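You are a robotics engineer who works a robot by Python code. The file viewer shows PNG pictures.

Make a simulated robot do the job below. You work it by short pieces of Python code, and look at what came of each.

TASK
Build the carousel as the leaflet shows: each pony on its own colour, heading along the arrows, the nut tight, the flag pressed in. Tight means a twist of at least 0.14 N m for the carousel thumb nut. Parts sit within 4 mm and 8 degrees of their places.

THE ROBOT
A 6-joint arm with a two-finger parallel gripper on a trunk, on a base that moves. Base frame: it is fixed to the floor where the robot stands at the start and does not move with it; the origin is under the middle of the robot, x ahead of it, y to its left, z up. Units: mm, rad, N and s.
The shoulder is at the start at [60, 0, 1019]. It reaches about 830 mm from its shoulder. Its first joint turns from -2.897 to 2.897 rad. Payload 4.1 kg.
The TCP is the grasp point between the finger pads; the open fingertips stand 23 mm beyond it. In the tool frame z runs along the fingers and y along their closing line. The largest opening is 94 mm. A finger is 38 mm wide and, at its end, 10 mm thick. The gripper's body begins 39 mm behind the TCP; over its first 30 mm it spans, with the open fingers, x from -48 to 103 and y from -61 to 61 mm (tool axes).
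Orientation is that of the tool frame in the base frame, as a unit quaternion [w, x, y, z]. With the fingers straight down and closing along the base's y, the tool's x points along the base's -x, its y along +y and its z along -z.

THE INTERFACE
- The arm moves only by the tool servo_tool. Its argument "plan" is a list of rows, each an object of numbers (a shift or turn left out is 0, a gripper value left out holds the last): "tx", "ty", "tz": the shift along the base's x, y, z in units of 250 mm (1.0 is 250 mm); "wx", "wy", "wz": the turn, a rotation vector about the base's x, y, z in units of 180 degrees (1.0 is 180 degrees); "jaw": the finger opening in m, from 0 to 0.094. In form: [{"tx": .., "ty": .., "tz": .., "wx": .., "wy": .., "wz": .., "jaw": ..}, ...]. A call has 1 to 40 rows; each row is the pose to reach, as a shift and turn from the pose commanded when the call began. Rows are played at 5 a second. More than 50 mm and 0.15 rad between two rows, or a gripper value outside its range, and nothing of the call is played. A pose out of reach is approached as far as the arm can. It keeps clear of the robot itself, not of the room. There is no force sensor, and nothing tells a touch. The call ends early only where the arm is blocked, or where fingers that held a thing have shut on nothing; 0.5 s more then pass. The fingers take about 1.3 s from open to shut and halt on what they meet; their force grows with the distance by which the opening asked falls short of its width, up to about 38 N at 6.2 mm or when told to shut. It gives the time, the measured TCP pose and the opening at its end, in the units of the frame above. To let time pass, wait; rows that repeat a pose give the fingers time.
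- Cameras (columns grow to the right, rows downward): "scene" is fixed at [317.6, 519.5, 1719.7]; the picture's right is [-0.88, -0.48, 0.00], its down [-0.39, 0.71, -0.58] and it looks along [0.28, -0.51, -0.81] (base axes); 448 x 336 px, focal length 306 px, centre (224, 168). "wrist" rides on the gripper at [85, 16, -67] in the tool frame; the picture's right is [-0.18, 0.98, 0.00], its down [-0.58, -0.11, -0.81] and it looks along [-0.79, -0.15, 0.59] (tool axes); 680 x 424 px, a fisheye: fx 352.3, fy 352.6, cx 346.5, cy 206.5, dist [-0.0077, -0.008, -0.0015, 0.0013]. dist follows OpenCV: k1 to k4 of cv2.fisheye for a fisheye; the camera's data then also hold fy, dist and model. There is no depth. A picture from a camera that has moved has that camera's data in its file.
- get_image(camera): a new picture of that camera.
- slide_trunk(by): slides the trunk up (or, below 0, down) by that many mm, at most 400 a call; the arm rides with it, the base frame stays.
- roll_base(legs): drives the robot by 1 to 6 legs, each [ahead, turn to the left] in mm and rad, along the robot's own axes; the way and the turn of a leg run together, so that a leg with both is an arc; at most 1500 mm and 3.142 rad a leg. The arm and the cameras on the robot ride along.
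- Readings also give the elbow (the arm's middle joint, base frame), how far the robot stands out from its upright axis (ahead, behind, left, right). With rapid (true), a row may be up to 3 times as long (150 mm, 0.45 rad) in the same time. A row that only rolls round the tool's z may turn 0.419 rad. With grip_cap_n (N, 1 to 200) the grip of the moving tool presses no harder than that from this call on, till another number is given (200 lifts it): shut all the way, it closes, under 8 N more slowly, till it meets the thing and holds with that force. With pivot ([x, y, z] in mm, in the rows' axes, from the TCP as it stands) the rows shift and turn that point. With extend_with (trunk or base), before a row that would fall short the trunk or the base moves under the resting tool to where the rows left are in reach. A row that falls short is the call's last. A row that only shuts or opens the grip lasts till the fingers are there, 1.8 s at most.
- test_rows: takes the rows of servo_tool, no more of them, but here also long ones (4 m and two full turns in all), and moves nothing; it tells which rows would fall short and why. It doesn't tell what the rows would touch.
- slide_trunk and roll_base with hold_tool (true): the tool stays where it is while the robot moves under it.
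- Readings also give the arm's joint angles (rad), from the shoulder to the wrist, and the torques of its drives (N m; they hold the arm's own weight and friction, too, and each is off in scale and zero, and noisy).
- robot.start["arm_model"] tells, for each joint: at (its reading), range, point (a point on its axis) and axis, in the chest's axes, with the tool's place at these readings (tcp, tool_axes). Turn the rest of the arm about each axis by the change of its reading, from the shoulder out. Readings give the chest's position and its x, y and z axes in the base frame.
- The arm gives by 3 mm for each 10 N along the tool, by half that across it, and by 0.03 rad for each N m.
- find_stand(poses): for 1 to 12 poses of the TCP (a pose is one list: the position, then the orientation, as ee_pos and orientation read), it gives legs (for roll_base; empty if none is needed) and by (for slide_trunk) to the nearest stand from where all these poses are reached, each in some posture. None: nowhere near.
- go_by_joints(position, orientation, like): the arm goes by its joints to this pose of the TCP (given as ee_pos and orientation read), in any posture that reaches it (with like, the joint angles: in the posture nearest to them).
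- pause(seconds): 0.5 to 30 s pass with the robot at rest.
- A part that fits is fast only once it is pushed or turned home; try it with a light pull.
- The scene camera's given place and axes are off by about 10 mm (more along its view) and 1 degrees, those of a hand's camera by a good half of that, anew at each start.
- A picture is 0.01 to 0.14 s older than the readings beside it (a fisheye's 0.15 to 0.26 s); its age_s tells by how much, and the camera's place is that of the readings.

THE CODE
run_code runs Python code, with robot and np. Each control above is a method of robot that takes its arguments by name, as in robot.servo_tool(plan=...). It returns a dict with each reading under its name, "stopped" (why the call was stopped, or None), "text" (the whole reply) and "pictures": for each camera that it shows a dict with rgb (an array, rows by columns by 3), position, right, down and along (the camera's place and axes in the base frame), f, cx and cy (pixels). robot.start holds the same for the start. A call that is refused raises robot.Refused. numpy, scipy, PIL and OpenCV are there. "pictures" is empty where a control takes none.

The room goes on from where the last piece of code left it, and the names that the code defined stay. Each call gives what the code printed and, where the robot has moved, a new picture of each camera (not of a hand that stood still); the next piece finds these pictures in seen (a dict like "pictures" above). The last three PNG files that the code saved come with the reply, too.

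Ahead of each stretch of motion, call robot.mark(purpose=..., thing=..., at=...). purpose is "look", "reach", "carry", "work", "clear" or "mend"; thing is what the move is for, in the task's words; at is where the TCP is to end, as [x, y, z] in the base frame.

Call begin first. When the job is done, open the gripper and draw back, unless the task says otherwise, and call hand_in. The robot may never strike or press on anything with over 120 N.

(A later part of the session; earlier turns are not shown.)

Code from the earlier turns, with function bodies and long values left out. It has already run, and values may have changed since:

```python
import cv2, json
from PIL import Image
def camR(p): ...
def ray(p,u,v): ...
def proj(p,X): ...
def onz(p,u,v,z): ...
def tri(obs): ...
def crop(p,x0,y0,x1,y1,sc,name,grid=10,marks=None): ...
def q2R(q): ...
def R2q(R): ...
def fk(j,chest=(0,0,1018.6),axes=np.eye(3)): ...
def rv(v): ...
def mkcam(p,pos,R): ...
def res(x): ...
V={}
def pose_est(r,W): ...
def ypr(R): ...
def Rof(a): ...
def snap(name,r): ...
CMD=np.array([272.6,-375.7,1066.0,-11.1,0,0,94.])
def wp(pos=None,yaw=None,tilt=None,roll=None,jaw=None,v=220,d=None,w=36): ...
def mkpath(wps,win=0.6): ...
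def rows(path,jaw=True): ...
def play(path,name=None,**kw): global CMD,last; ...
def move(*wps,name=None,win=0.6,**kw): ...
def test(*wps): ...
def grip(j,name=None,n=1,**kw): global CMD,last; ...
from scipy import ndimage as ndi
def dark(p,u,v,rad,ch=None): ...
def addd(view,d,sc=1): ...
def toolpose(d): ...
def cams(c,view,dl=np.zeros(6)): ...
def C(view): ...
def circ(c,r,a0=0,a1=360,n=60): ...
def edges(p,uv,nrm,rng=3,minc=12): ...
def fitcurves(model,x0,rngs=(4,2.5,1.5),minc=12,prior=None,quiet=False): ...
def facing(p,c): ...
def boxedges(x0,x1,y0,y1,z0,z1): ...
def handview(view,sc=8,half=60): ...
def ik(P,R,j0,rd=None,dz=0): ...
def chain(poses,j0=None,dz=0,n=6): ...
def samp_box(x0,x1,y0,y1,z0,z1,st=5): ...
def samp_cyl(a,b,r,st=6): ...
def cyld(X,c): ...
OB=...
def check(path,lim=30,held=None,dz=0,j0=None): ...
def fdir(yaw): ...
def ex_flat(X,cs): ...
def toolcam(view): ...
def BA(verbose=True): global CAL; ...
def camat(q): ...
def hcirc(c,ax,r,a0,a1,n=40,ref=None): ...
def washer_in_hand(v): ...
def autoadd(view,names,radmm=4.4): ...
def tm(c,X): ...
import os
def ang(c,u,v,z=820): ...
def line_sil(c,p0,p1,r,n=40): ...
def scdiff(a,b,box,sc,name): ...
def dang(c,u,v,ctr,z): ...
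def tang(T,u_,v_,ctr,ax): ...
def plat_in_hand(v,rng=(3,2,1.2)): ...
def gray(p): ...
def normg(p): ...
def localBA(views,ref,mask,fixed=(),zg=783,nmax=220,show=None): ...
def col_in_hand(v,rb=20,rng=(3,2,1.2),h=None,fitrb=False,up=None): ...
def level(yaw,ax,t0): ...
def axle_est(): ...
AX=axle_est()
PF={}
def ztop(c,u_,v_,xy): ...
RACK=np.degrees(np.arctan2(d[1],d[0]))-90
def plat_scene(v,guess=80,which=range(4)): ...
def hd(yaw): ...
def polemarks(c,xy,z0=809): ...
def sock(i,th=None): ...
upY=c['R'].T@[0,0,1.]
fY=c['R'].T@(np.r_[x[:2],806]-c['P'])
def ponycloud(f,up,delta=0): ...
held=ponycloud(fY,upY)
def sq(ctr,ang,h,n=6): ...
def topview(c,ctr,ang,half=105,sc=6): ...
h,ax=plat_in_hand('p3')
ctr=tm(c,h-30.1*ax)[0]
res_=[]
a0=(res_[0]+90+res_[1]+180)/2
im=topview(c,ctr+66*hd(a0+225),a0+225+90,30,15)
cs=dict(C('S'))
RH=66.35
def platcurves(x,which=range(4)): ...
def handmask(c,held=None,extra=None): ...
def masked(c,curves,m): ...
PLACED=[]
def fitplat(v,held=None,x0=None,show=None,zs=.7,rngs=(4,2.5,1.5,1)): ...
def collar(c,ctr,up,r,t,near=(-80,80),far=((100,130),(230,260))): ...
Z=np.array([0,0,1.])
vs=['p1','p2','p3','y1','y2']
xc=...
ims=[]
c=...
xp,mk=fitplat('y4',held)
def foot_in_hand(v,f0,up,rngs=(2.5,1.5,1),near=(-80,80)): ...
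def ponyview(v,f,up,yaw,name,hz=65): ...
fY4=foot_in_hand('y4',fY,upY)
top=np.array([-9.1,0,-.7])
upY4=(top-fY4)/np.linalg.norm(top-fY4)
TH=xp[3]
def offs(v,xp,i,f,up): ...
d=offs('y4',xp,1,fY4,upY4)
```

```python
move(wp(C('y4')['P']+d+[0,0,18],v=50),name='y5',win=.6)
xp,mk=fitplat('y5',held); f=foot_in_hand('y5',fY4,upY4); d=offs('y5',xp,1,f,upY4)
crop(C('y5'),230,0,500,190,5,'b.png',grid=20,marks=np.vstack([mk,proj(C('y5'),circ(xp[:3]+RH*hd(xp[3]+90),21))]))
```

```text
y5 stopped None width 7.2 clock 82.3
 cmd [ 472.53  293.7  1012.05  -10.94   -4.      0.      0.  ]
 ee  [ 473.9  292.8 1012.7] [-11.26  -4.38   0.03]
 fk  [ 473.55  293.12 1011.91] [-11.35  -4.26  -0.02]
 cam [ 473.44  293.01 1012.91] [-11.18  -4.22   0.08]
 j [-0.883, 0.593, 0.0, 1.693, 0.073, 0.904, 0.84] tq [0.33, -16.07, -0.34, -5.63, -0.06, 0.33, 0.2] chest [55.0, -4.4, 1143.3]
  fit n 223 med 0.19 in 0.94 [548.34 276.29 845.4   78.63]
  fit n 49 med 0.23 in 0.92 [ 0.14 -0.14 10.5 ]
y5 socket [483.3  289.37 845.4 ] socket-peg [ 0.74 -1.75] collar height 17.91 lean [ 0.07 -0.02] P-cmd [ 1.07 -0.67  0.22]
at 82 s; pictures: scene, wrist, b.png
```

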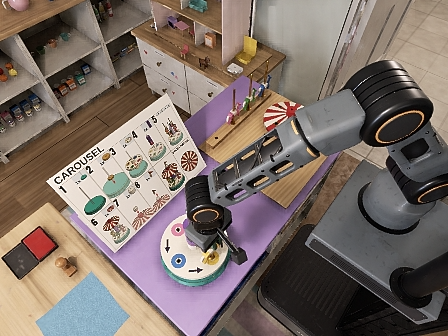

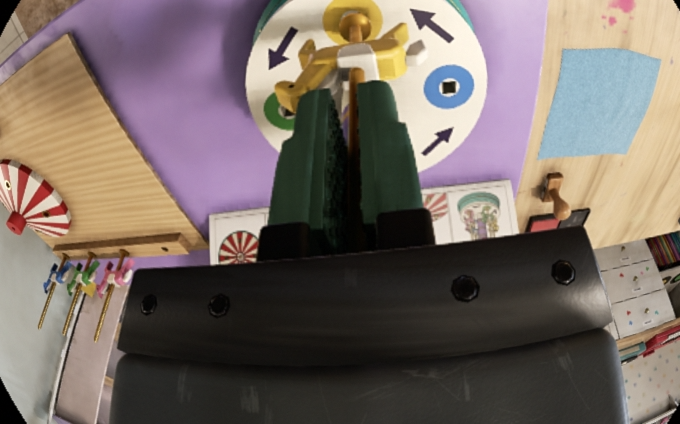

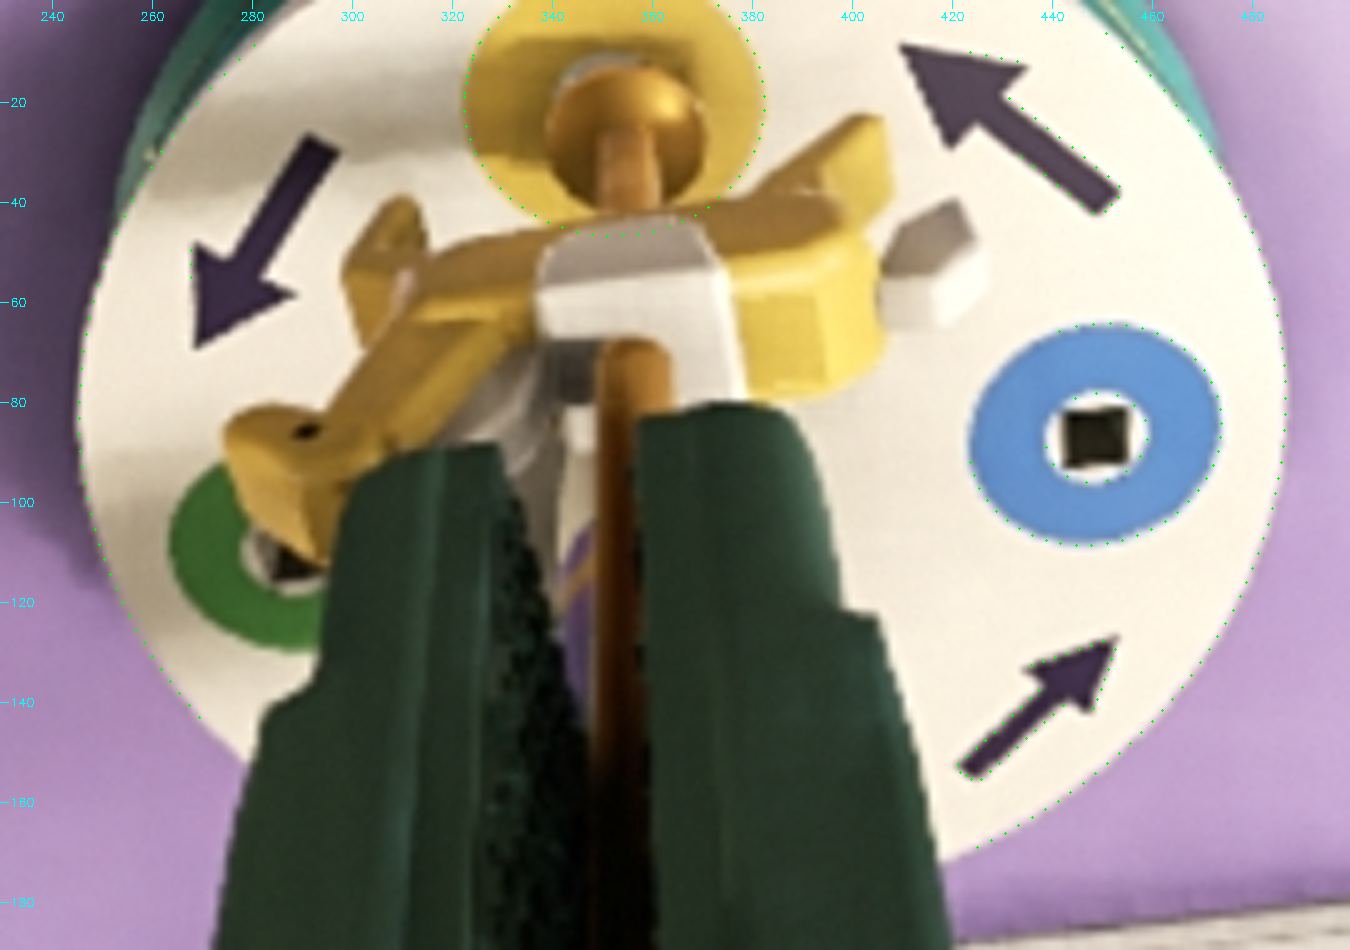

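```python
move(wp(d=[d[0]+.15,d[1]-.3,-2.5],v=8),name='y6',win=.4)
xp,mk=fitplat('y6',held,xp); f=foot_in_hand('y6',fY4,upY4); d=offs('y6',xp,1,f,upY4)
```

```text
y6 stopped None width 7.2 clock 83.4
 cmd [ 473.42  291.66 1009.55  -10.94   -4.      0.      0.  ]
 ee  [ 473.7  290.2 1009.5] [-11.26  -4.27   0.04]
 fk  [ 474.17  291.88 1008.22] [-11.33  -4.23  -0.02]
 cam [ 474.1   291.1  1008.77] [-11.25  -4.05   0.01]
 j [-0.88, 0.599, 0.0, 1.696, 0.073, 0.895, 0.836] tq [0.2, -16.4, -0.39, -5.65, 0.03, 0.25, 0.11] chest [54.9, -4.3, 1143.3]
  fit n 227 med 0.2 in 0.96 [547.05 275.94 844.32  78.69]
  fit n 49 med 0.18 in 0.92 [ 0.1  -0.21 10.55]
y6 socket [481.99 288.95 844.32] socket-peg [-1.19 -0.38] collar height 15.31 lean [-0.07  0.03] P-cmd [ 0.65 -0.27 -0.97]
at 83 s; pictures: scene, wrist
```

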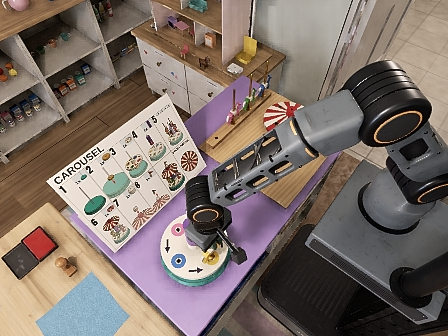

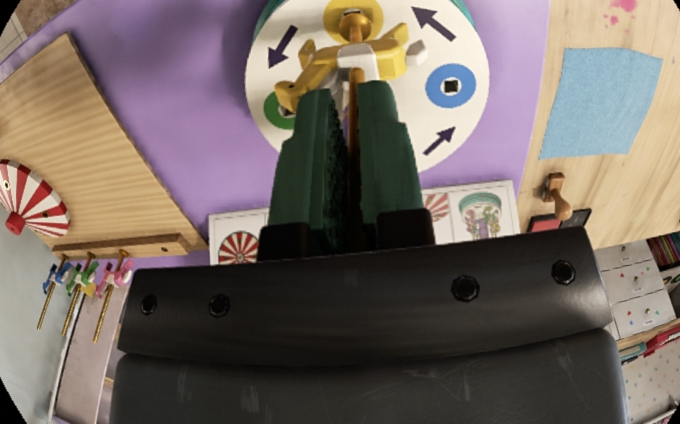

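```python
move(wp(d=[-.75,-.5,-.5],v=5),wp(d=[0,0,-7],v=12),name='y7',win=.4)
xp,mk=fitplat('y7',held,xp); f=foot_in_hand('y7',fY4,upY4); d=offs('y7',xp,1,f,upY4)
crop(C('y7'),230,0,500,190,5,'b.png',grid=20,marks=np.vstack([mk,proj(C('y7'),circ(xp[:3]+RH*hd(xp[3]+90),21))]))
```

```text
y7 stopped None width 7.2 clock 85.1
 cmd [ 472.67  291.16 1002.05  -10.94   -4.      0.      0.  ]
 ee  [ 472.6  291.  1002.3] [-11.26  -4.27   0.04]
 fk  [ 472.95  291.   1001.33] [-11.35  -4.18   0.09]
 cam [ 472.4   289.41 1000.39] [-11.24  -4.27  -0.13]
 j [-0.88, 0.607, 0.0, 1.707, 0.075, 0.874, 0.834] tq [0.18, -16.35, -0.43, -5.66, -0.09, 0.37, 0.17] chest [54.9, -4.3, 1143.3]
  fit n 230 med 0.21 in 0.95 [547.03 276.96 845.32  79.33]
  fit n 49 med 0.27 in 0.71 [ 0.58 -0.07 10.37]
y7 socket [481.83 289.24 845.32] socket-peg [-0.5   0.51] collar height 7.06 lean [-0.03 -0.01] P-cmd [ 0.11 -0.47 -0.71]
at 85 s; pictures: scene, wrist, b.png
```

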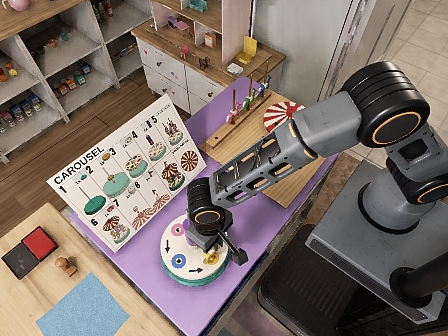

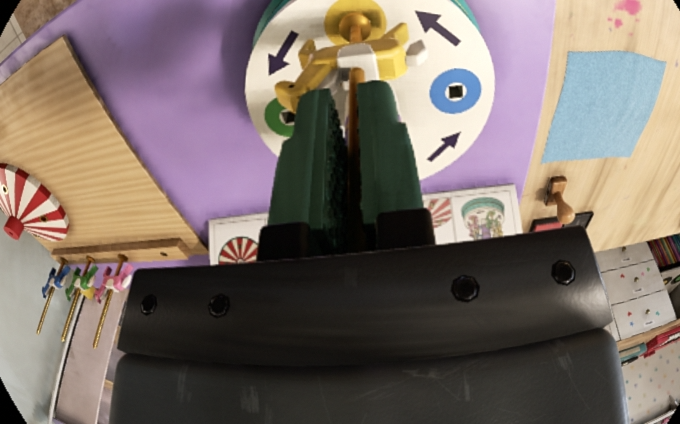

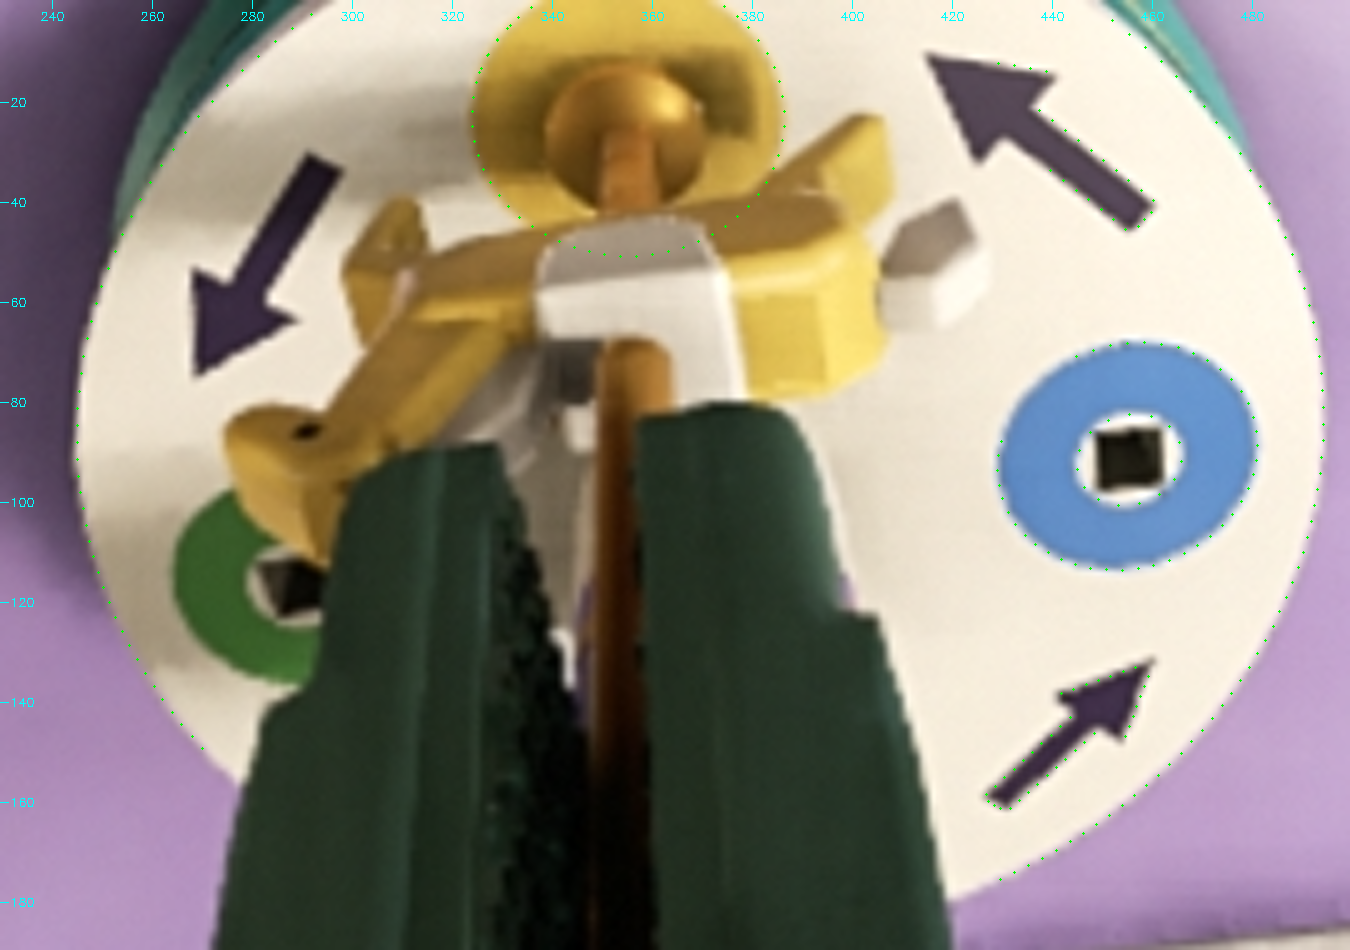

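```python
robot.mark(purpose='work',thing='yellow pony',at=[473,291,994])
move(wp(d=[-.1,0.1,-10],v=14),name='y8',win=.4)
xp,mk=fitplat('y8',held,xp); f=foot_in_hand('y8',fY4,upY4); d=offs('y8',xp,1,fY4,upY4)
def slip(a,b,box=(335,42,380,70)):
    x0,y0,x1,y1=box; A=gray(V[a]['W']).astype(np.float32); B=gray(V[b]['W']).astype(np.float32)
    try:
        w=np.float32([[1,0,x0],[0,1,y0]]); cc,w=cv2.findTransformECC(A[y0:y1,x0:x1],B,w,cv2.MOTION_TRANSLATION,(3,80,1e-5),None,3); return round(cc,3),w[:,2]-[x0,y0]
    except Exception as e: return 'fail'
print(slip('y6','y8'),dark(V['y6']['W'],291,86,4),dark(V['y8']['W'],291,86,4))
```

```text
y8 stopped None width 7.2 clock 86.4
 cmd [472.57 291.26 992.05 -10.94  -4.     0.     0.  ]
 ee  [471.4 290.1 993.6] [-11.02  -3.69   0.1 ]
 fk  [471.44 290.59 993.5 ] [-11.05  -3.92  -0.02]
 cam [472.58 290.86 995.33] [-10.9   -3.76   0.15]
 j [-0.883, 0.62, 0.0, 1.714, 0.07, 0.853, 0.834] tq [0.03, -13.37, -0.44, -3.44, -0.23, -0.08, 0.15] chest [54.4, -4.6, 1143.4]
  fit n 242 med 0.2 in 0.96 [546.86 276.32 845.18  79.38]
  fit n 48 med 0.16 in 0.81 [ 0.05 -0.   10.62]
y8 socket [481.64 288.55 845.18] socket-peg [-0.15 -0.14] collar height -0.18 lean [-0.73  0.07] P-cmd [-0.9  -0.71  1.84]
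(0.988, array([-0.17, -0.05])) [290.98  85.84] [290.99  85.83]
at 86 s; pictures: scene, wrist
```

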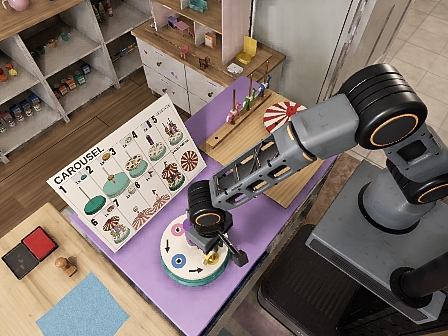

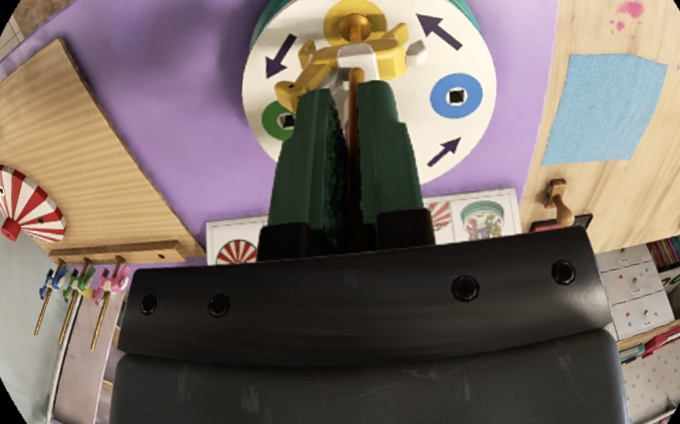

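```python
move(wp(d=[0,0,5],v=12),name='y9',win=.4)
xp,mk=fitplat('y9',held,xp,zs=5); f=foot_in_hand('y9',fY4,upY4); d=offs('y9',xp,1,fY4,upY4)
print(slip('y6','y9'),dark(V['y9']['W'],291,86,4))
scdiff('y7','y9',(150,195,245,295),8,'a.png')
```

```text
y9 stopped None width 7.2 clock 87.7
 cmd [472.57 291.26 997.05 -10.94  -4.     0.     0.  ]
 ee  [471.  289.4 997.6] [-10.91  -3.91  -0.03]
 fk  [471.69 290.76 996.47] [-11.03  -3.95  -0.03]
 cam [472.34 290.14 996.31] [-11.03  -3.87  -0.  ]
 j [-0.883, 0.613, 0.0, 1.714, 0.07, 0.86, 0.834] tq [-0.16, -17.1, -0.54, -5.65, -0.04, 0.34, 0.24] chest [54.9, -4.3, 1143.3]
  fit n 235 med 0.19 in 0.97 [546.48 276.81 845.88  79.77]
  fit n 49 med 0.13 in 0.82 [ 0.05 -0.04 10.56]
y9 socket [481.19 288.6  845.88] socket-peg [-0.31  0.24] collar height 1.87 lean [-0.53  0.17] P-cmd [-0.88 -0.89 -0.39]
(0.99, array([-0.12, -0.02])) [290.94  85.82]
at 88 s; pictures: scene, wrist, a.png
```

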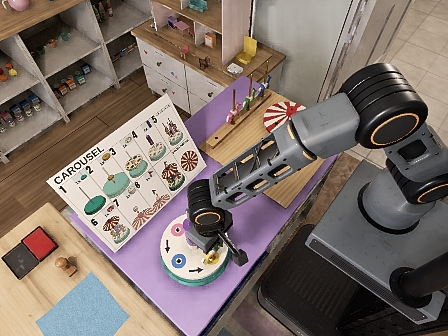

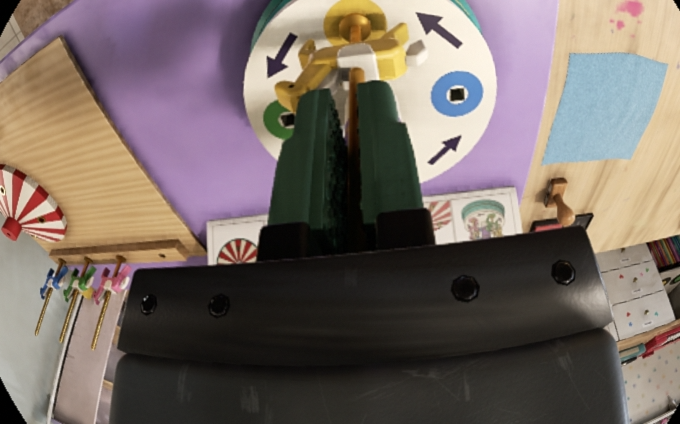

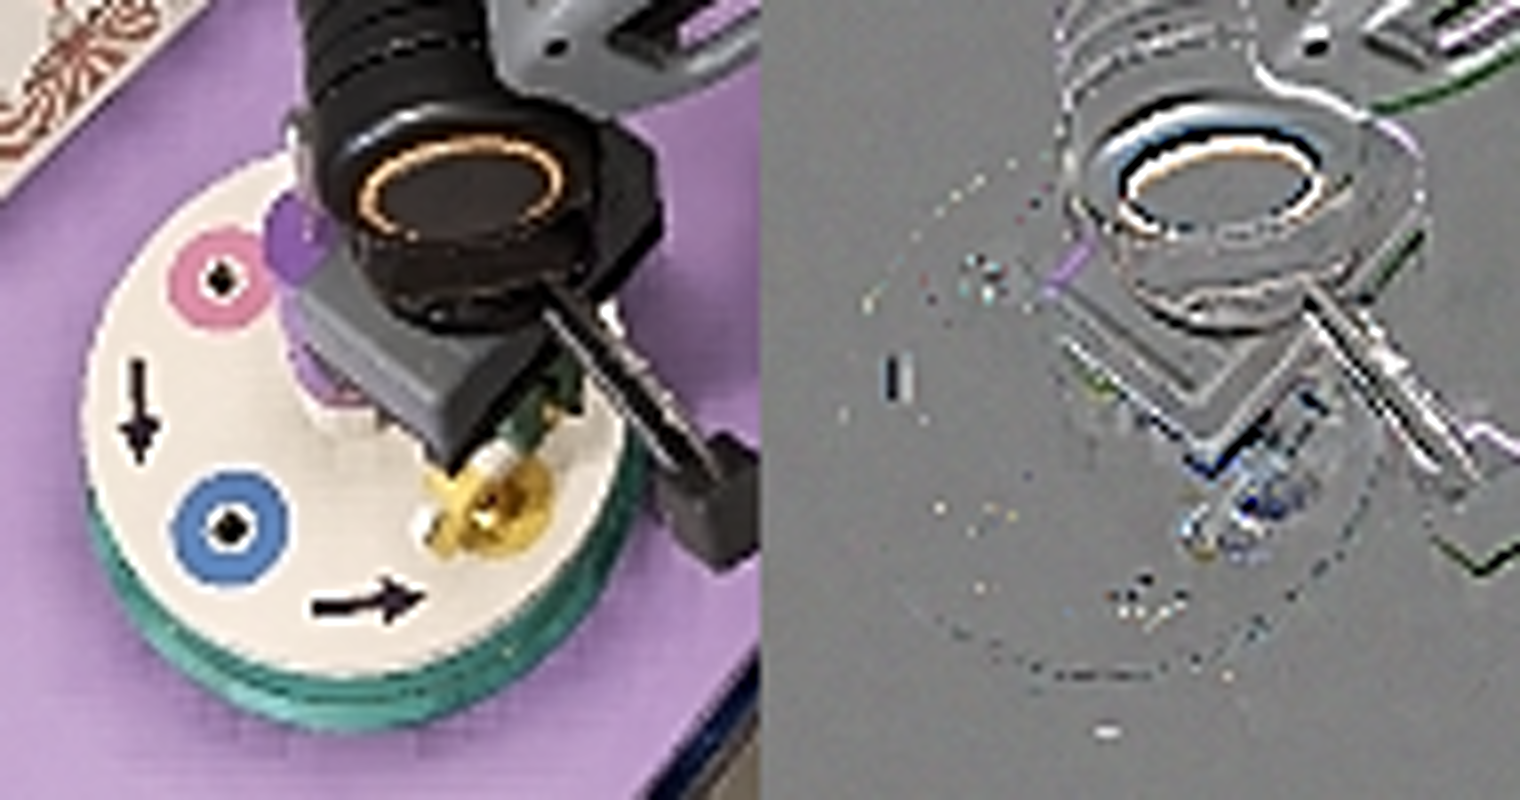

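```python
def fitplat6(v,held,x0,i,f):
    c=C(v); c['w']=V[v]['r']['width']; m=handmask(c,held,np.vstack(PLACED) if PLACED else None); sel=masked(c,platcurves(x0),m)
    def mod(x):
        cv=platcurves(x); R=rv([x[4]/100,x[5]/100,0]); return [(c,(cv[i]-x[:3])[ix]@R.T+x[:3]) for i,ix in sel]
    x=fitcurves(mod,np.r_[x0,0,0],rngs=(2.5,1.5,1),minc=15); n=rv([x[4]/100,x[5]/100,0])@Z
    print('   ',v,'collar above disc %.2f'%((tm(c,f)[0]-x[:3])@n)); return x
move(wp(d=[0.3,0.2,-9],v=12),name='y10',win=.4)
xp,mk=fitplat('y10',held,xp,zs=5); d=offs('y10',xp,1,fY4,upY4)
for v in ('y6','y7','y8','y9','y10'): fitplat6(v,held,xp,1,fY4)
print(slip('y6','y10'),dark(V['y10']['W'],291,86,4))
```

```text
y10 stopped None width 7.2 clock 89.1
 cmd [472.87 291.46 988.05 -10.94  -4.     0.     0.  ]
 ee  [473.4 292.  993. ] [-11.13  -3.81   0.09]
 fk  [472.61 290.38 993.67] [-11.08  -3.76   0.02]
 cam [471.48 290.21 993.28] [-11.08  -3.74   0.06]
 j [-0.883, 0.625, 0.0, 1.707, 0.068, 0.853, 0.836] tq [0.41, -9.43, -0.58, -2.54, -0.17, -0.29, 0.15] chest [53.9, -5.9, 1143.9]
  fit n 219 med 0.31 in 0.85 [547.86 276.38 846.74  79.82]
y10 socket [482.56 288.1  846.74] socket-peg [-0.26 -0.65] collar height -2.16 lean [-0.82  0.1 ] P-cmd [-0.32 -0.79  5.41]
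  fit n 224 med 0.2 in 0.97 [547.07 275.84 844.49  78.94   0.53   0.55]
    y6 collar above disc 14.72
  fit n 232 med 0.2 in 0.97 [547.07 276.92 845.61  79.56   0.31   0.77]
    y7 collar above disc 6.23
  fit n 246 med 0.2 in 0.94 [546.83 276.27 845.13  79.41   0.26  -0.02]
    y8 collar above disc -0.15
  fit n 238 med 0.2 in 0.97 [546.5  276.83 845.99  79.84   0.06   0.35]
    y9 collar above disc 1.53
  fit n 248 med 0.2 in 0.97 [547.51 276.23 846.18  79.35  -0.03  -2.64]
    y10 collar above disc 0.11
(0.987, array([-0.28, -0.04])) [290.77  85.81]
at 89 s; pictures: scene, wrist
```

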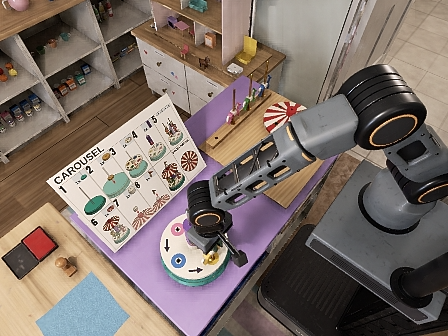

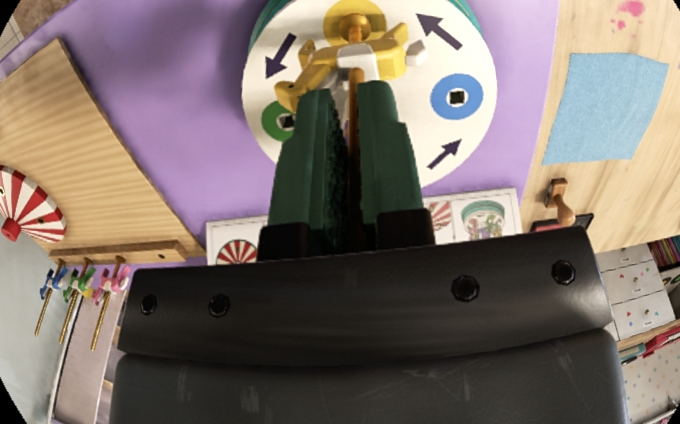

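```python
move(wp(d=[0,0,9],v=14),name='y11',win=.4)
xp,mk=fitplat('y11',held,xp,zs=5); d=offs('y11',xp,1,fY4,upY4); fitplat6('y11',held,xp,1,fY4)
print(dark(V['y11']['W'],291,86,4))
```

```text
y11 stopped None width 7.2 clock 90.7
 cmd [472.87 291.46 997.05 -10.94  -4.     0.     0.  ]
 ee  [474.4 289.7 997.9] [-10.91  -4.04   0.08]
 fk  [473.63 291.53 997.98] [-11.03  -3.95   0.13]
 cam [474.09 290.52 997.83] [-11.02  -3.92   0.05]
 j [-0.881, 0.614, 0.0, 1.707, 0.072, 0.864, 0.831] tq [0.01, -17.1, -0.35, -5.57, -0.08, 0.27, 0.23] chest [55.0, -4.2, 1143.4]
  fit n 239 med 0.19 in 0.95 [548.35 276.91 846.3   79.06]
y11 socket [483.2 289.5 846.3] socket-peg [-0.43  0.2 ] collar height 2.72 lean [-0.49 -0.05] P-cmd [ 1.01 -0.49  0.88]
  fit n 238 med 0.19 in 0.96 [548.38 276.83 846.52  79.29   0.39   0.63]
    y11 collar above disc 2.05
[290.82  85.79]
at 91 s; pictures: scene, wrist
```

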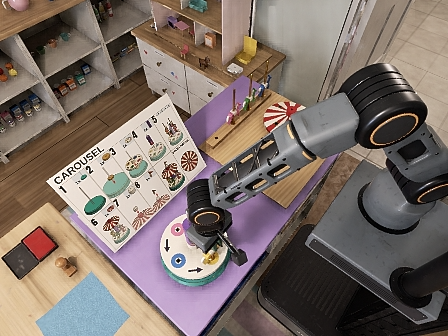

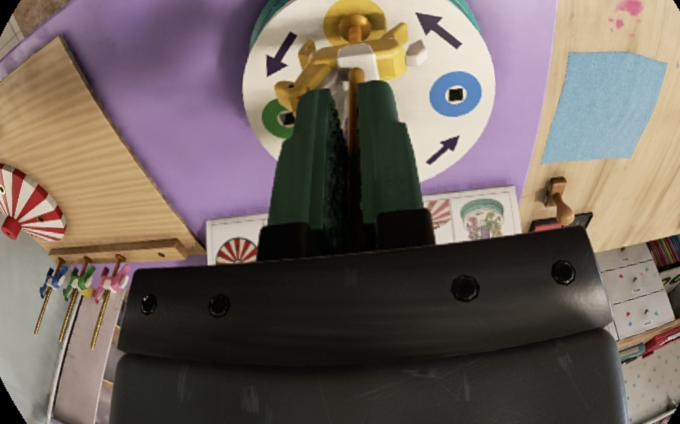

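```python
robot.mark(purpose='carry',thing='yellow pony',at=[473,291,994])
move(wp(d=[0,0,-3],v=12),win=.3)
robot.mark(purpose='clear',thing='yellow pony',at=[440,297,1020])
grip(30,name='y12')
xp,mk=fitplat('y12',held,xp); TH=xp[3]
def placed(i):
    a=TH+90*i; R=Rof([a-180,0,0]); PLACED.append(sock(i)+ponycloud(np.zeros(3),np.array([0,0,-1.]))@R.T)
    OB['pole%d'%i]=(*sock(i)[:2],845,1020,4)
    for n,t_ in enumerate((-30,0,30)): OB['pony%d_%d'%(i,n)]=(*(sock(i)+t_*hd(a+90))[:2],845,940 if t_>0 else 912,14)
placed(1)
yawB=-23; GB=np.r_[PF['B'][:2],954]-12*hd(yawB); preB=GB+[0,0,32]-25*hd(yawB)
p=mkpath([wp(d=-22*hd(CMD[3])+[0,0,40],v=90),wp([455,200,1050]),wp(preB+[-25,60,30],yaw=yawB,tilt=2.5),wp(preB,v=120)])
j=check(p,lim=30); print(robot.test_rows(plan=rows(p))['text'])
for tl in (1.5,2.5,3.5):
    q=np.array([np.r_[preB,yawB,tl,0,30],np.r_[GB,yawB,tl,0,30],np.r_[GB+[0,0,35],yawB,tl,0,30]]); print(tl,robot.test_rows(plan=rows(q))['text']); check(q[1:2],j0=j,lim=5); print(proj(camat(q[1]),[*PF['B'][:2],806]))
```

```text
y12 stopped None width 30.3 clock 92.5
 cmd [472.87 291.46 994.05 -10.94  -4.     0.    30.  ]
 ee  [472.7 289.6 995.8] [-10.91  -4.04   0.08]
 fk  [473.66 291.5  995.11] [-11.16  -3.98   0.07]
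 cam [473.05 289.7  995.25] [-10.95  -3.83   0.06]
 j [-0.881, 0.62, 0.0, 1.707, 0.072, 0.859, 0.833] tq [0.09, -16.55, -0.71, -5.36, -0.06, 0.29, 0.14] chest [55.0, -4.2, 1143.4]
  fit n 171 med 0.19 in 0.96 [548.16 275.93 845.73  79.08]
rows 24 joint margin 0.50 max step 0.14 end j [ 0.48  1.1   0.86  0.01  1.15 -0.28]
  {('body', 'pole1'): (15.0, 0), ('conn', 'axle'): (19.0, 0), ('conn', 'pole1'): (24.7, 0), ('link', 'axle'): (29.2, 0), ('fing', 'pole1'): (0.7, 3), ('fing', 'pB'): (18.7, 23)}
every row is in reach
1.5 every row is in reach
rows 1 joint margin 0.45 max step 0.37 end j [ 0.47  1.34  0.48  0.01  1.29 -0.26]
  {}
[350.58  10.18]
2.5 every row is in reach
rows 1 joint margin 0.51 max step 0.31 end j [ 0.47  1.31  0.55  0.01  1.25 -0.27]
  {}
[349.83   6.61]
3.5 every row is in reach
rows 1 joint margin 0.56 max step 0.26 end j [ 0.47  1.28  0.6   0.02  1.2  -0.27]
  {}
[349.07   3.04]
at 93 s; pictures: scene, wrist
```

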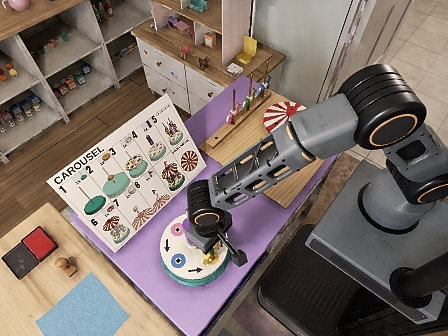

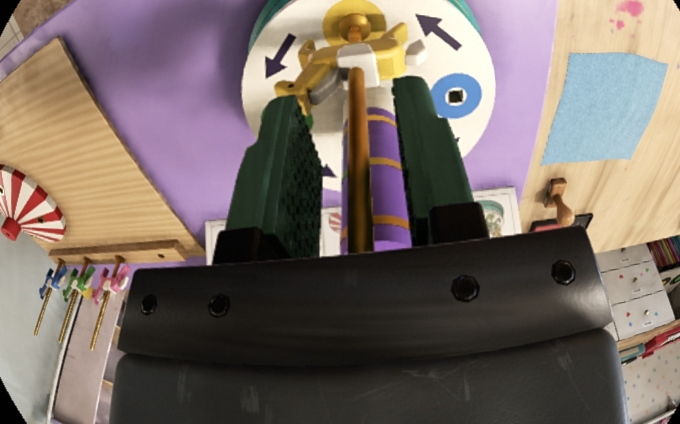

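```python
p=mkpath([wp(d=-32*hd(CMD[3])+[0,0,58],v=100),wp([455,200,1065]),wp(preB+[-25,60,30],yaw=yawB,tilt=1),wp(preB,v=120)])
j=check(p,lim=30); t=robot.test_rows(plan=rows(np.vstack([p,[np.r_[GB,yawB,1,0,30],np.r_[GB+[0,0,35],yawB,1,0,30]]])))['text']; print(t)
def fitrack(v,k,z0=900,z1=970,near=80):
    c=C(v); a=facing(c,PF[k])
    x=fitcurves(lambda x:line_sil(c,[x[0],x[1],z0],[x[0],x[1],z1],x[2])+collar(c,np.r_[x[:2],806],Z,10.6,1.8),[*PF[k][:2],3.9],rngs=(6,3,2,1.2),minc=6,prior=lambda x:(x[2]-3.9)*10)
    print(k,x[:2]-PF[k][:2],'pole in tool at TCP level',c['R'].T@(np.r_[x[:2],c['P'][2]]-c['P']))
    crop(c,290,0,440,240,4,'a.png',marks=polemarks(c,x,807)); return x[:2]
if 'every row' in t:
    robot.mark(purpose='reach',thing='blue pony',at=GB.round().tolist())
    play(p,'b1'); xB=fitrack('b1','B')
```

```text
rows 25 joint margin 0.51 max step 0.14 end j [ 0.48  1.12  0.81  0.01  1.2  -0.27]
  {('body', 'pole1'): (15.2, 0), ('conn', 'axle'): (19.2, 0), ('conn', 'pole1'): (24.7, 0), ('link', 'axle'): (29.5, 0), ('fing', 'pole1'): (10.4, 4), ('fing', 'pB'): (19.1, 24)}
every row is in reach
b1 stopped None width 30.3 clock 98.0
 cmd [ 604.83 -406.86  986.    -23.      1.      0.     30.  ]
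 ee  [ 602.3 -407.6  986.6] [-22.84   0.74  -0.2 ]
 fk  [ 602.8  -408.13  986.92] [-22.84   0.84  -0.08]
 cam [ 603.8  -408.17  986.34] [-22.7    0.82  -0.04]
 j [0.482, 1.115, 0.0, 0.815, 0.003, 1.197, -0.279] tq [-0.32, -21.85, -0.59, -6.7, -0.1, 0.28, 0.25] chest [54.9, -4.4, 1143.4]
  fit n 130 med 0.29 in 0.84 [ 639.07 -421.48    3.92]
B [ 0.18 -0.16] pole in tool at TCP level [-38.55   1.63   0.54]
at 98 s; pictures: scene, wrist, a.png
```

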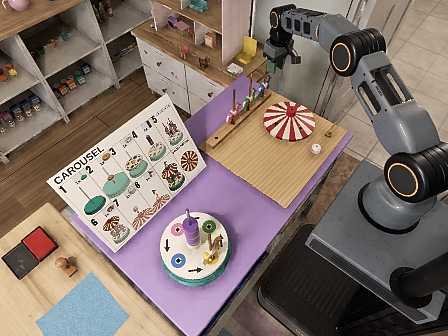

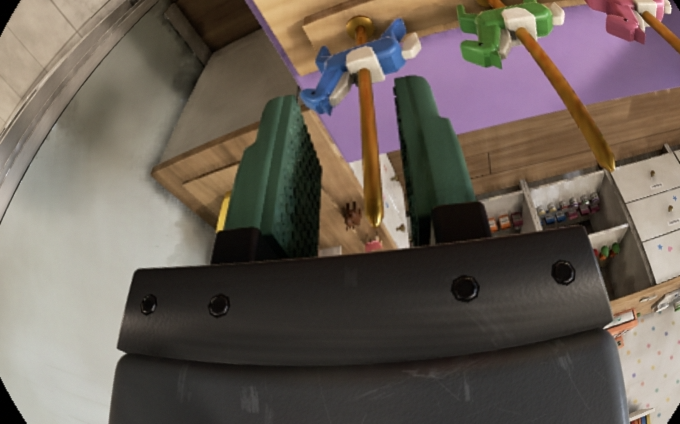

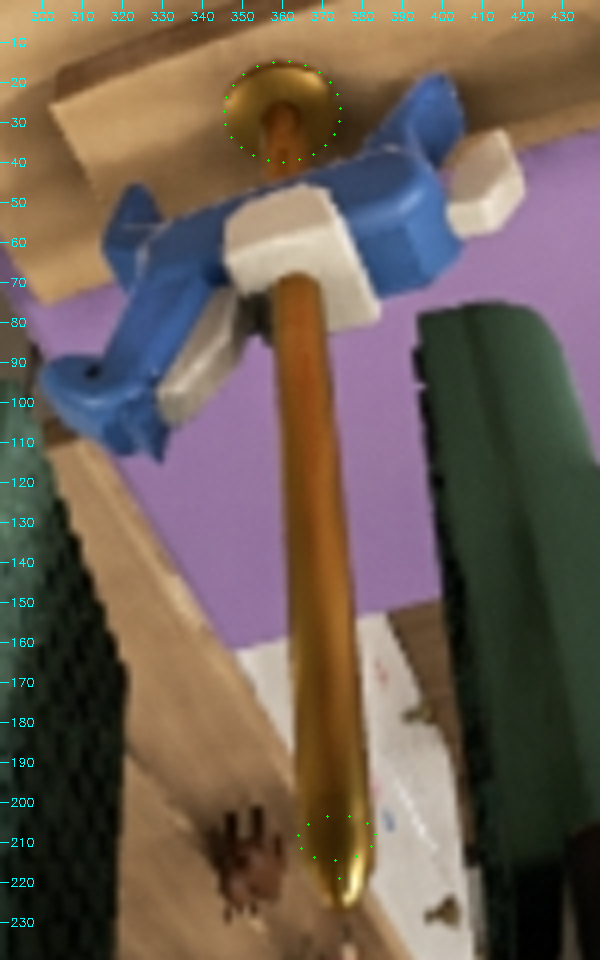

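```python
PF['B'][:2]=xB; GB=np.r_[xB,954]-12*hd(yawB)
move(wp(GB,v=60,jaw=24),name='b2'); xB2=fitrack('b2','B',885,925)
```

```text
b2 stopped None width 24.0 clock 99.7
 cmd [ 628.02 -416.79  954.    -23.      1.      0.     24.  ]
 ee  [ 627.2 -418.2  953.9] [-23.2    0.61  -0.11]
 fk  [ 627.81 -417.55  954.75] [-23.27   0.71  -0.08]
 cam [ 627.47 -418.01  953.81] [-23.27   0.75   0.01]
 j [0.469, 1.375, 0.0, 0.412, 0.002, 1.342, -0.258] tq [-0.27, -23.03, -0.48, -6.76, -0.07, 0.21, 0.19] chest [55.0, -4.5, 1143.4]
  fit n 119 med 0.22 in 0.89 [ 639.42 -422.06    4.04]
B [ 0.34 -0.59] pole in tool at TCP level [-12.53   0.71   0.15]
at 100 s; pictures: scene, wrist, a.png
```

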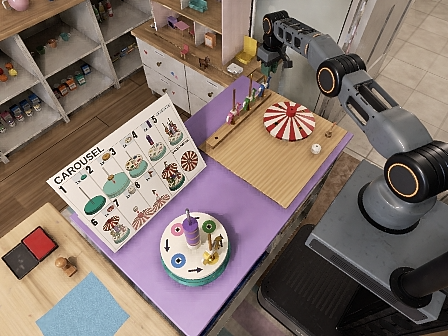

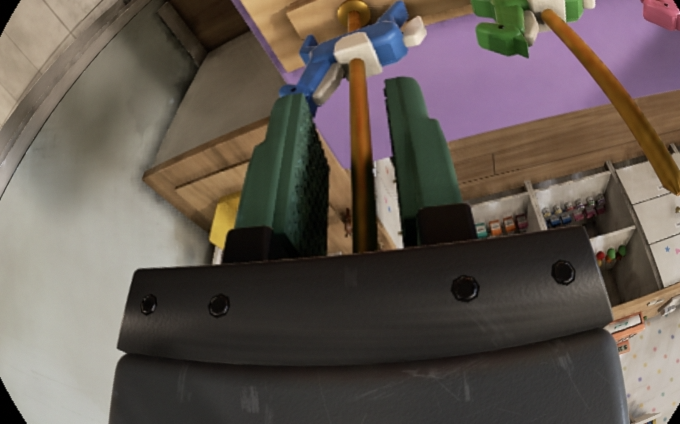

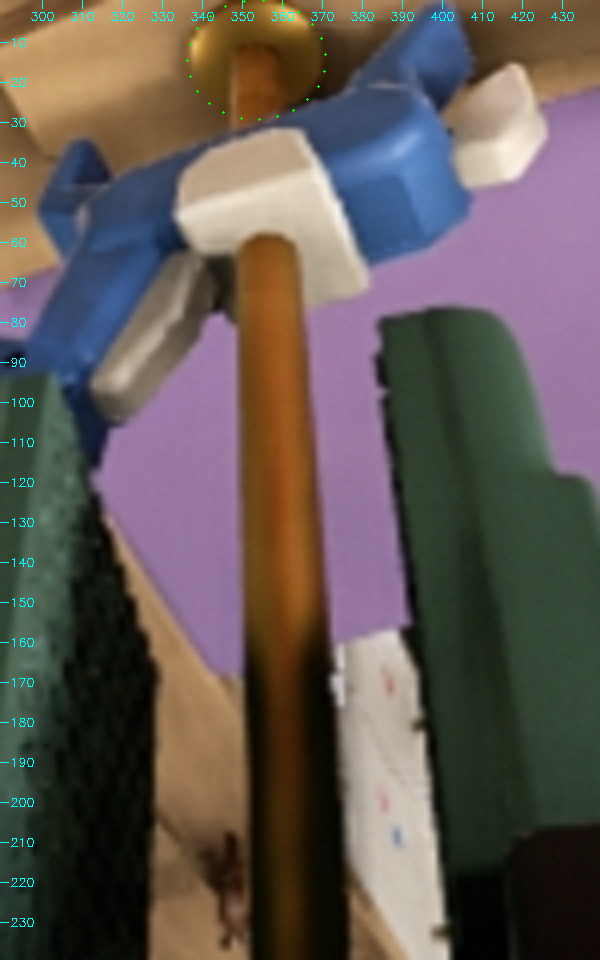

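```python
grip(0,name='b3')
c=C('b2'); upB=c['R'].T@Z; fB=c['R'].T@(np.r_[xB2,806]-c['P']); topB=c['R'].T@(np.r_[xB2,c['P'][2]]-c['P']); fB[1]=0; topB[1]=0; upB[1]=0
dB=ypr(c['R'])[0]-RACK; print(fB,upB,dB)
held=ponycloud(fB,upB,dB); OB.pop('pB'); OB.pop('bB')
yaw=TH-180+dB; tl,ro=level(yaw,upB,0); Rr=Rof([yaw,tl,0])
pre=sock(0)+[0.5,-.5,19]-Rr@fB
p=mkpath([wp(d=[0,0,34],v=50),wp([580,-350,1015]),wp([610,-50,1035],yaw=-55),wp([645,270,1035],yaw=-95),wp([615,362,1030],yaw=yaw+4),wp(pre+[6,5,10],yaw=yaw,tilt=tl,v=120),wp(pre,v=40)])
j=check(p,lim=40,held=held); t=robot.test_rows(plan=rows(p))['text']; print(t)
crop(C('b3'),270,0,440,130,6,'a.png',marks=proj(C('b3'),tm(C('b3'),held)[::3]))
```

```text
b3 stopped None width 7.3 clock 100.7
 cmd [ 628.02 -416.79  954.    -23.      1.      0.      0.  ]
 ee  [ 627.  -418.2  953.8] [-23.18   0.99   0.32]
 fk  [ 627.79 -417.35  953.67] [-23.26   1.     0.3 ]
 cam [ 626.83 -418.13  954.34] [-23.2    0.97   0.38]
 j [0.471, 1.367, 0.0, 0.431, 0.01, 1.328, -0.262] tq [0.46, -23.08, 0.17, -6.92, -0.1, 0.23, 0.14] chest [55.0, -4.4, 1143.4]
[-10.73   0.   148.54] [-0.01  0.   -1.  ] -12.162995408169639
rows 29 joint margin 0.34 max step 0.25 end j [-0.88  0.9   1.14 -0.01  1.12  2.67]
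  {('held', 'tray'): (4.3, 0), ('held', 'bG'): (-5.8, 5), ('held', 'pG'): (32.2, 5), ('held', 'canopy2'): (38.2, 6), ('held', 'bP'): (12.1, 9), ('held', 'disc'): (4.1, 28), ('body', 'axle'): (31.4, 21), ('held', 'hub'): (32.1, 22), ('held', 'column'): (20.4, 22), ('held', 'axle'): (37.0, 22), ('conn', 'axle'): (25.8, 28), ('held', 'base'): (28.3, 28), ('held', 'pony1_0'): (21.3, 28), ('fing', 'column'): (38.4, 28)}
every row is in reach
at 101 s; pictures: scene, wrist, a.png
```

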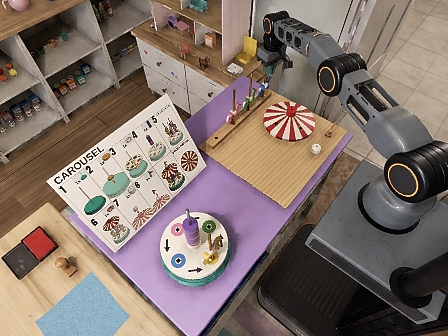

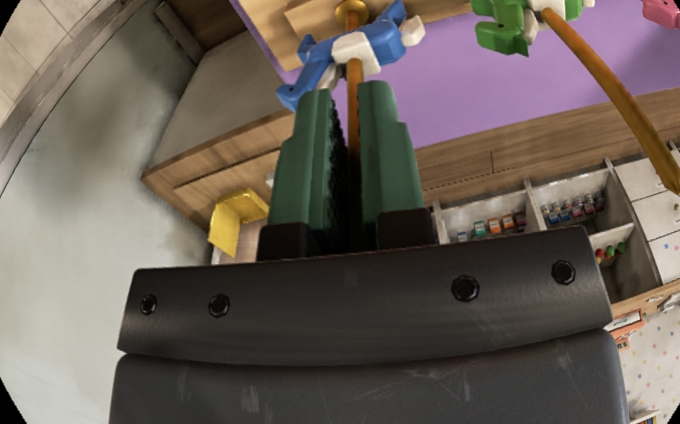

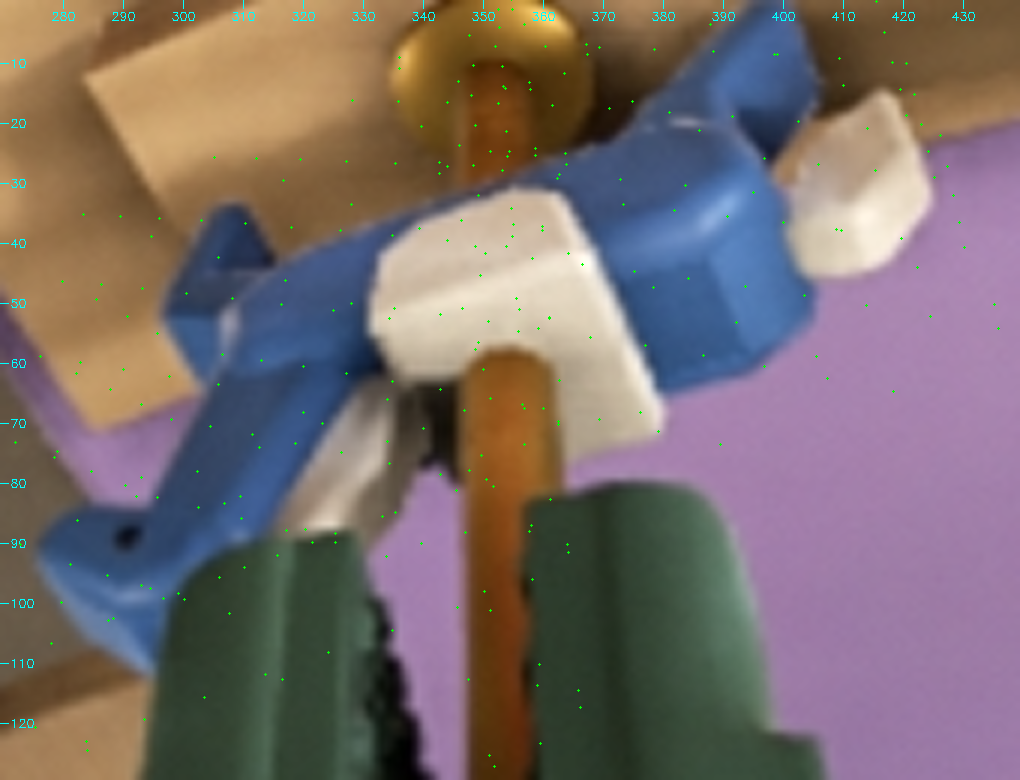

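```python
p=mkpath([wp(d=[0,0,34],v=50),wp([565,-405,1030],v=160),wp([595,-80,1040],yaw=-55),wp([650,270,1035],yaw=-95),wp([618,365,1030],yaw=yaw+4),wp(pre+[6,5,10],yaw=yaw,tilt=tl,v=120),wp(pre,v=40)])
j=check(p,lim=30,held=held); t=robot.test_rows(plan=rows(p))['text']; print(t)
if 'every row' in t:
    robot.mark(purpose='carry',thing='blue pony',at=(sock(0)-Rr@fB).round().tolist())
    play(p,'b4')
    xp,mk=fitplat('b4',held); f=foot_in_hand('b4',fB,upB); up=(topB-f)/np.linalg.norm(topB-f); d=offs('b4',xp,0,f,up)
    crop(C('b4'),230,0,500,190,5,'b.png',grid=20,marks=np.vstack([mk,proj(C('b4'),circ(xp[:3]+RH*hd(xp[3]),21)),proj(toolcam('b4'),hcirc(f+1.8*up,up,10.55,0,360))]))
    ponyview('b4',f,up,xp[3]-180,'a.png')
```

```text
rows 31 joint margin 0.34 max step 0.19 end j [-0.88  0.9   1.14 -0.01  1.12  2.67]
  {('held', 'tray'): (4.3, 0), ('held', 'bG'): (13.1, 8), ('held', 'bP'): (20.6, 10), ('held', 'disc'): (4.1, 30), ('held', 'column'): (25.9, 24), ('conn', 'axle'): (25.8, 30), ('held', 'pony1_0'): (21.3, 30), ('held', 'base'): (28.3, 30)}
every row is in reach
b4 stopped None width 6.9 clock 107.2
 cmd [ 564.07  353.91 1012.69 -113.09    0.7     0.      0.  ]
 ee  [ 565.5  352.5 1012.3] [-113.      0.51   -0.06]
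 fk  [ 564.5   352.93 1011.56] [-113.14    0.54   -0.15]
 cam [ 563.17  351.98 1012.39] [-112.93    0.58   -0.11]
 j [-0.881, 0.901, 0.0, 1.14, -0.002, 1.11, 2.662] tq [0.14, -20.49, -0.58, -6.48, -0.08, 0.19, 0.19] chest [55.0, -4.3, 1143.4]
  fit n 195 med 0.11 in 0.99 [546.46 275.63 845.06  78.92]
  fit n 40 med 0.13 in 0.92 [-1.25 -0.09 10.36]
b4 socket [559.22 340.74 845.06] socket-peg [-0.61 -2.2 ] collar height 18.39 lean [-0.19 -1.13] P-cmd [ 0.36 -1.25 -0.82]
at 107 s; pictures: scene, wrist, b.png, a.png
```

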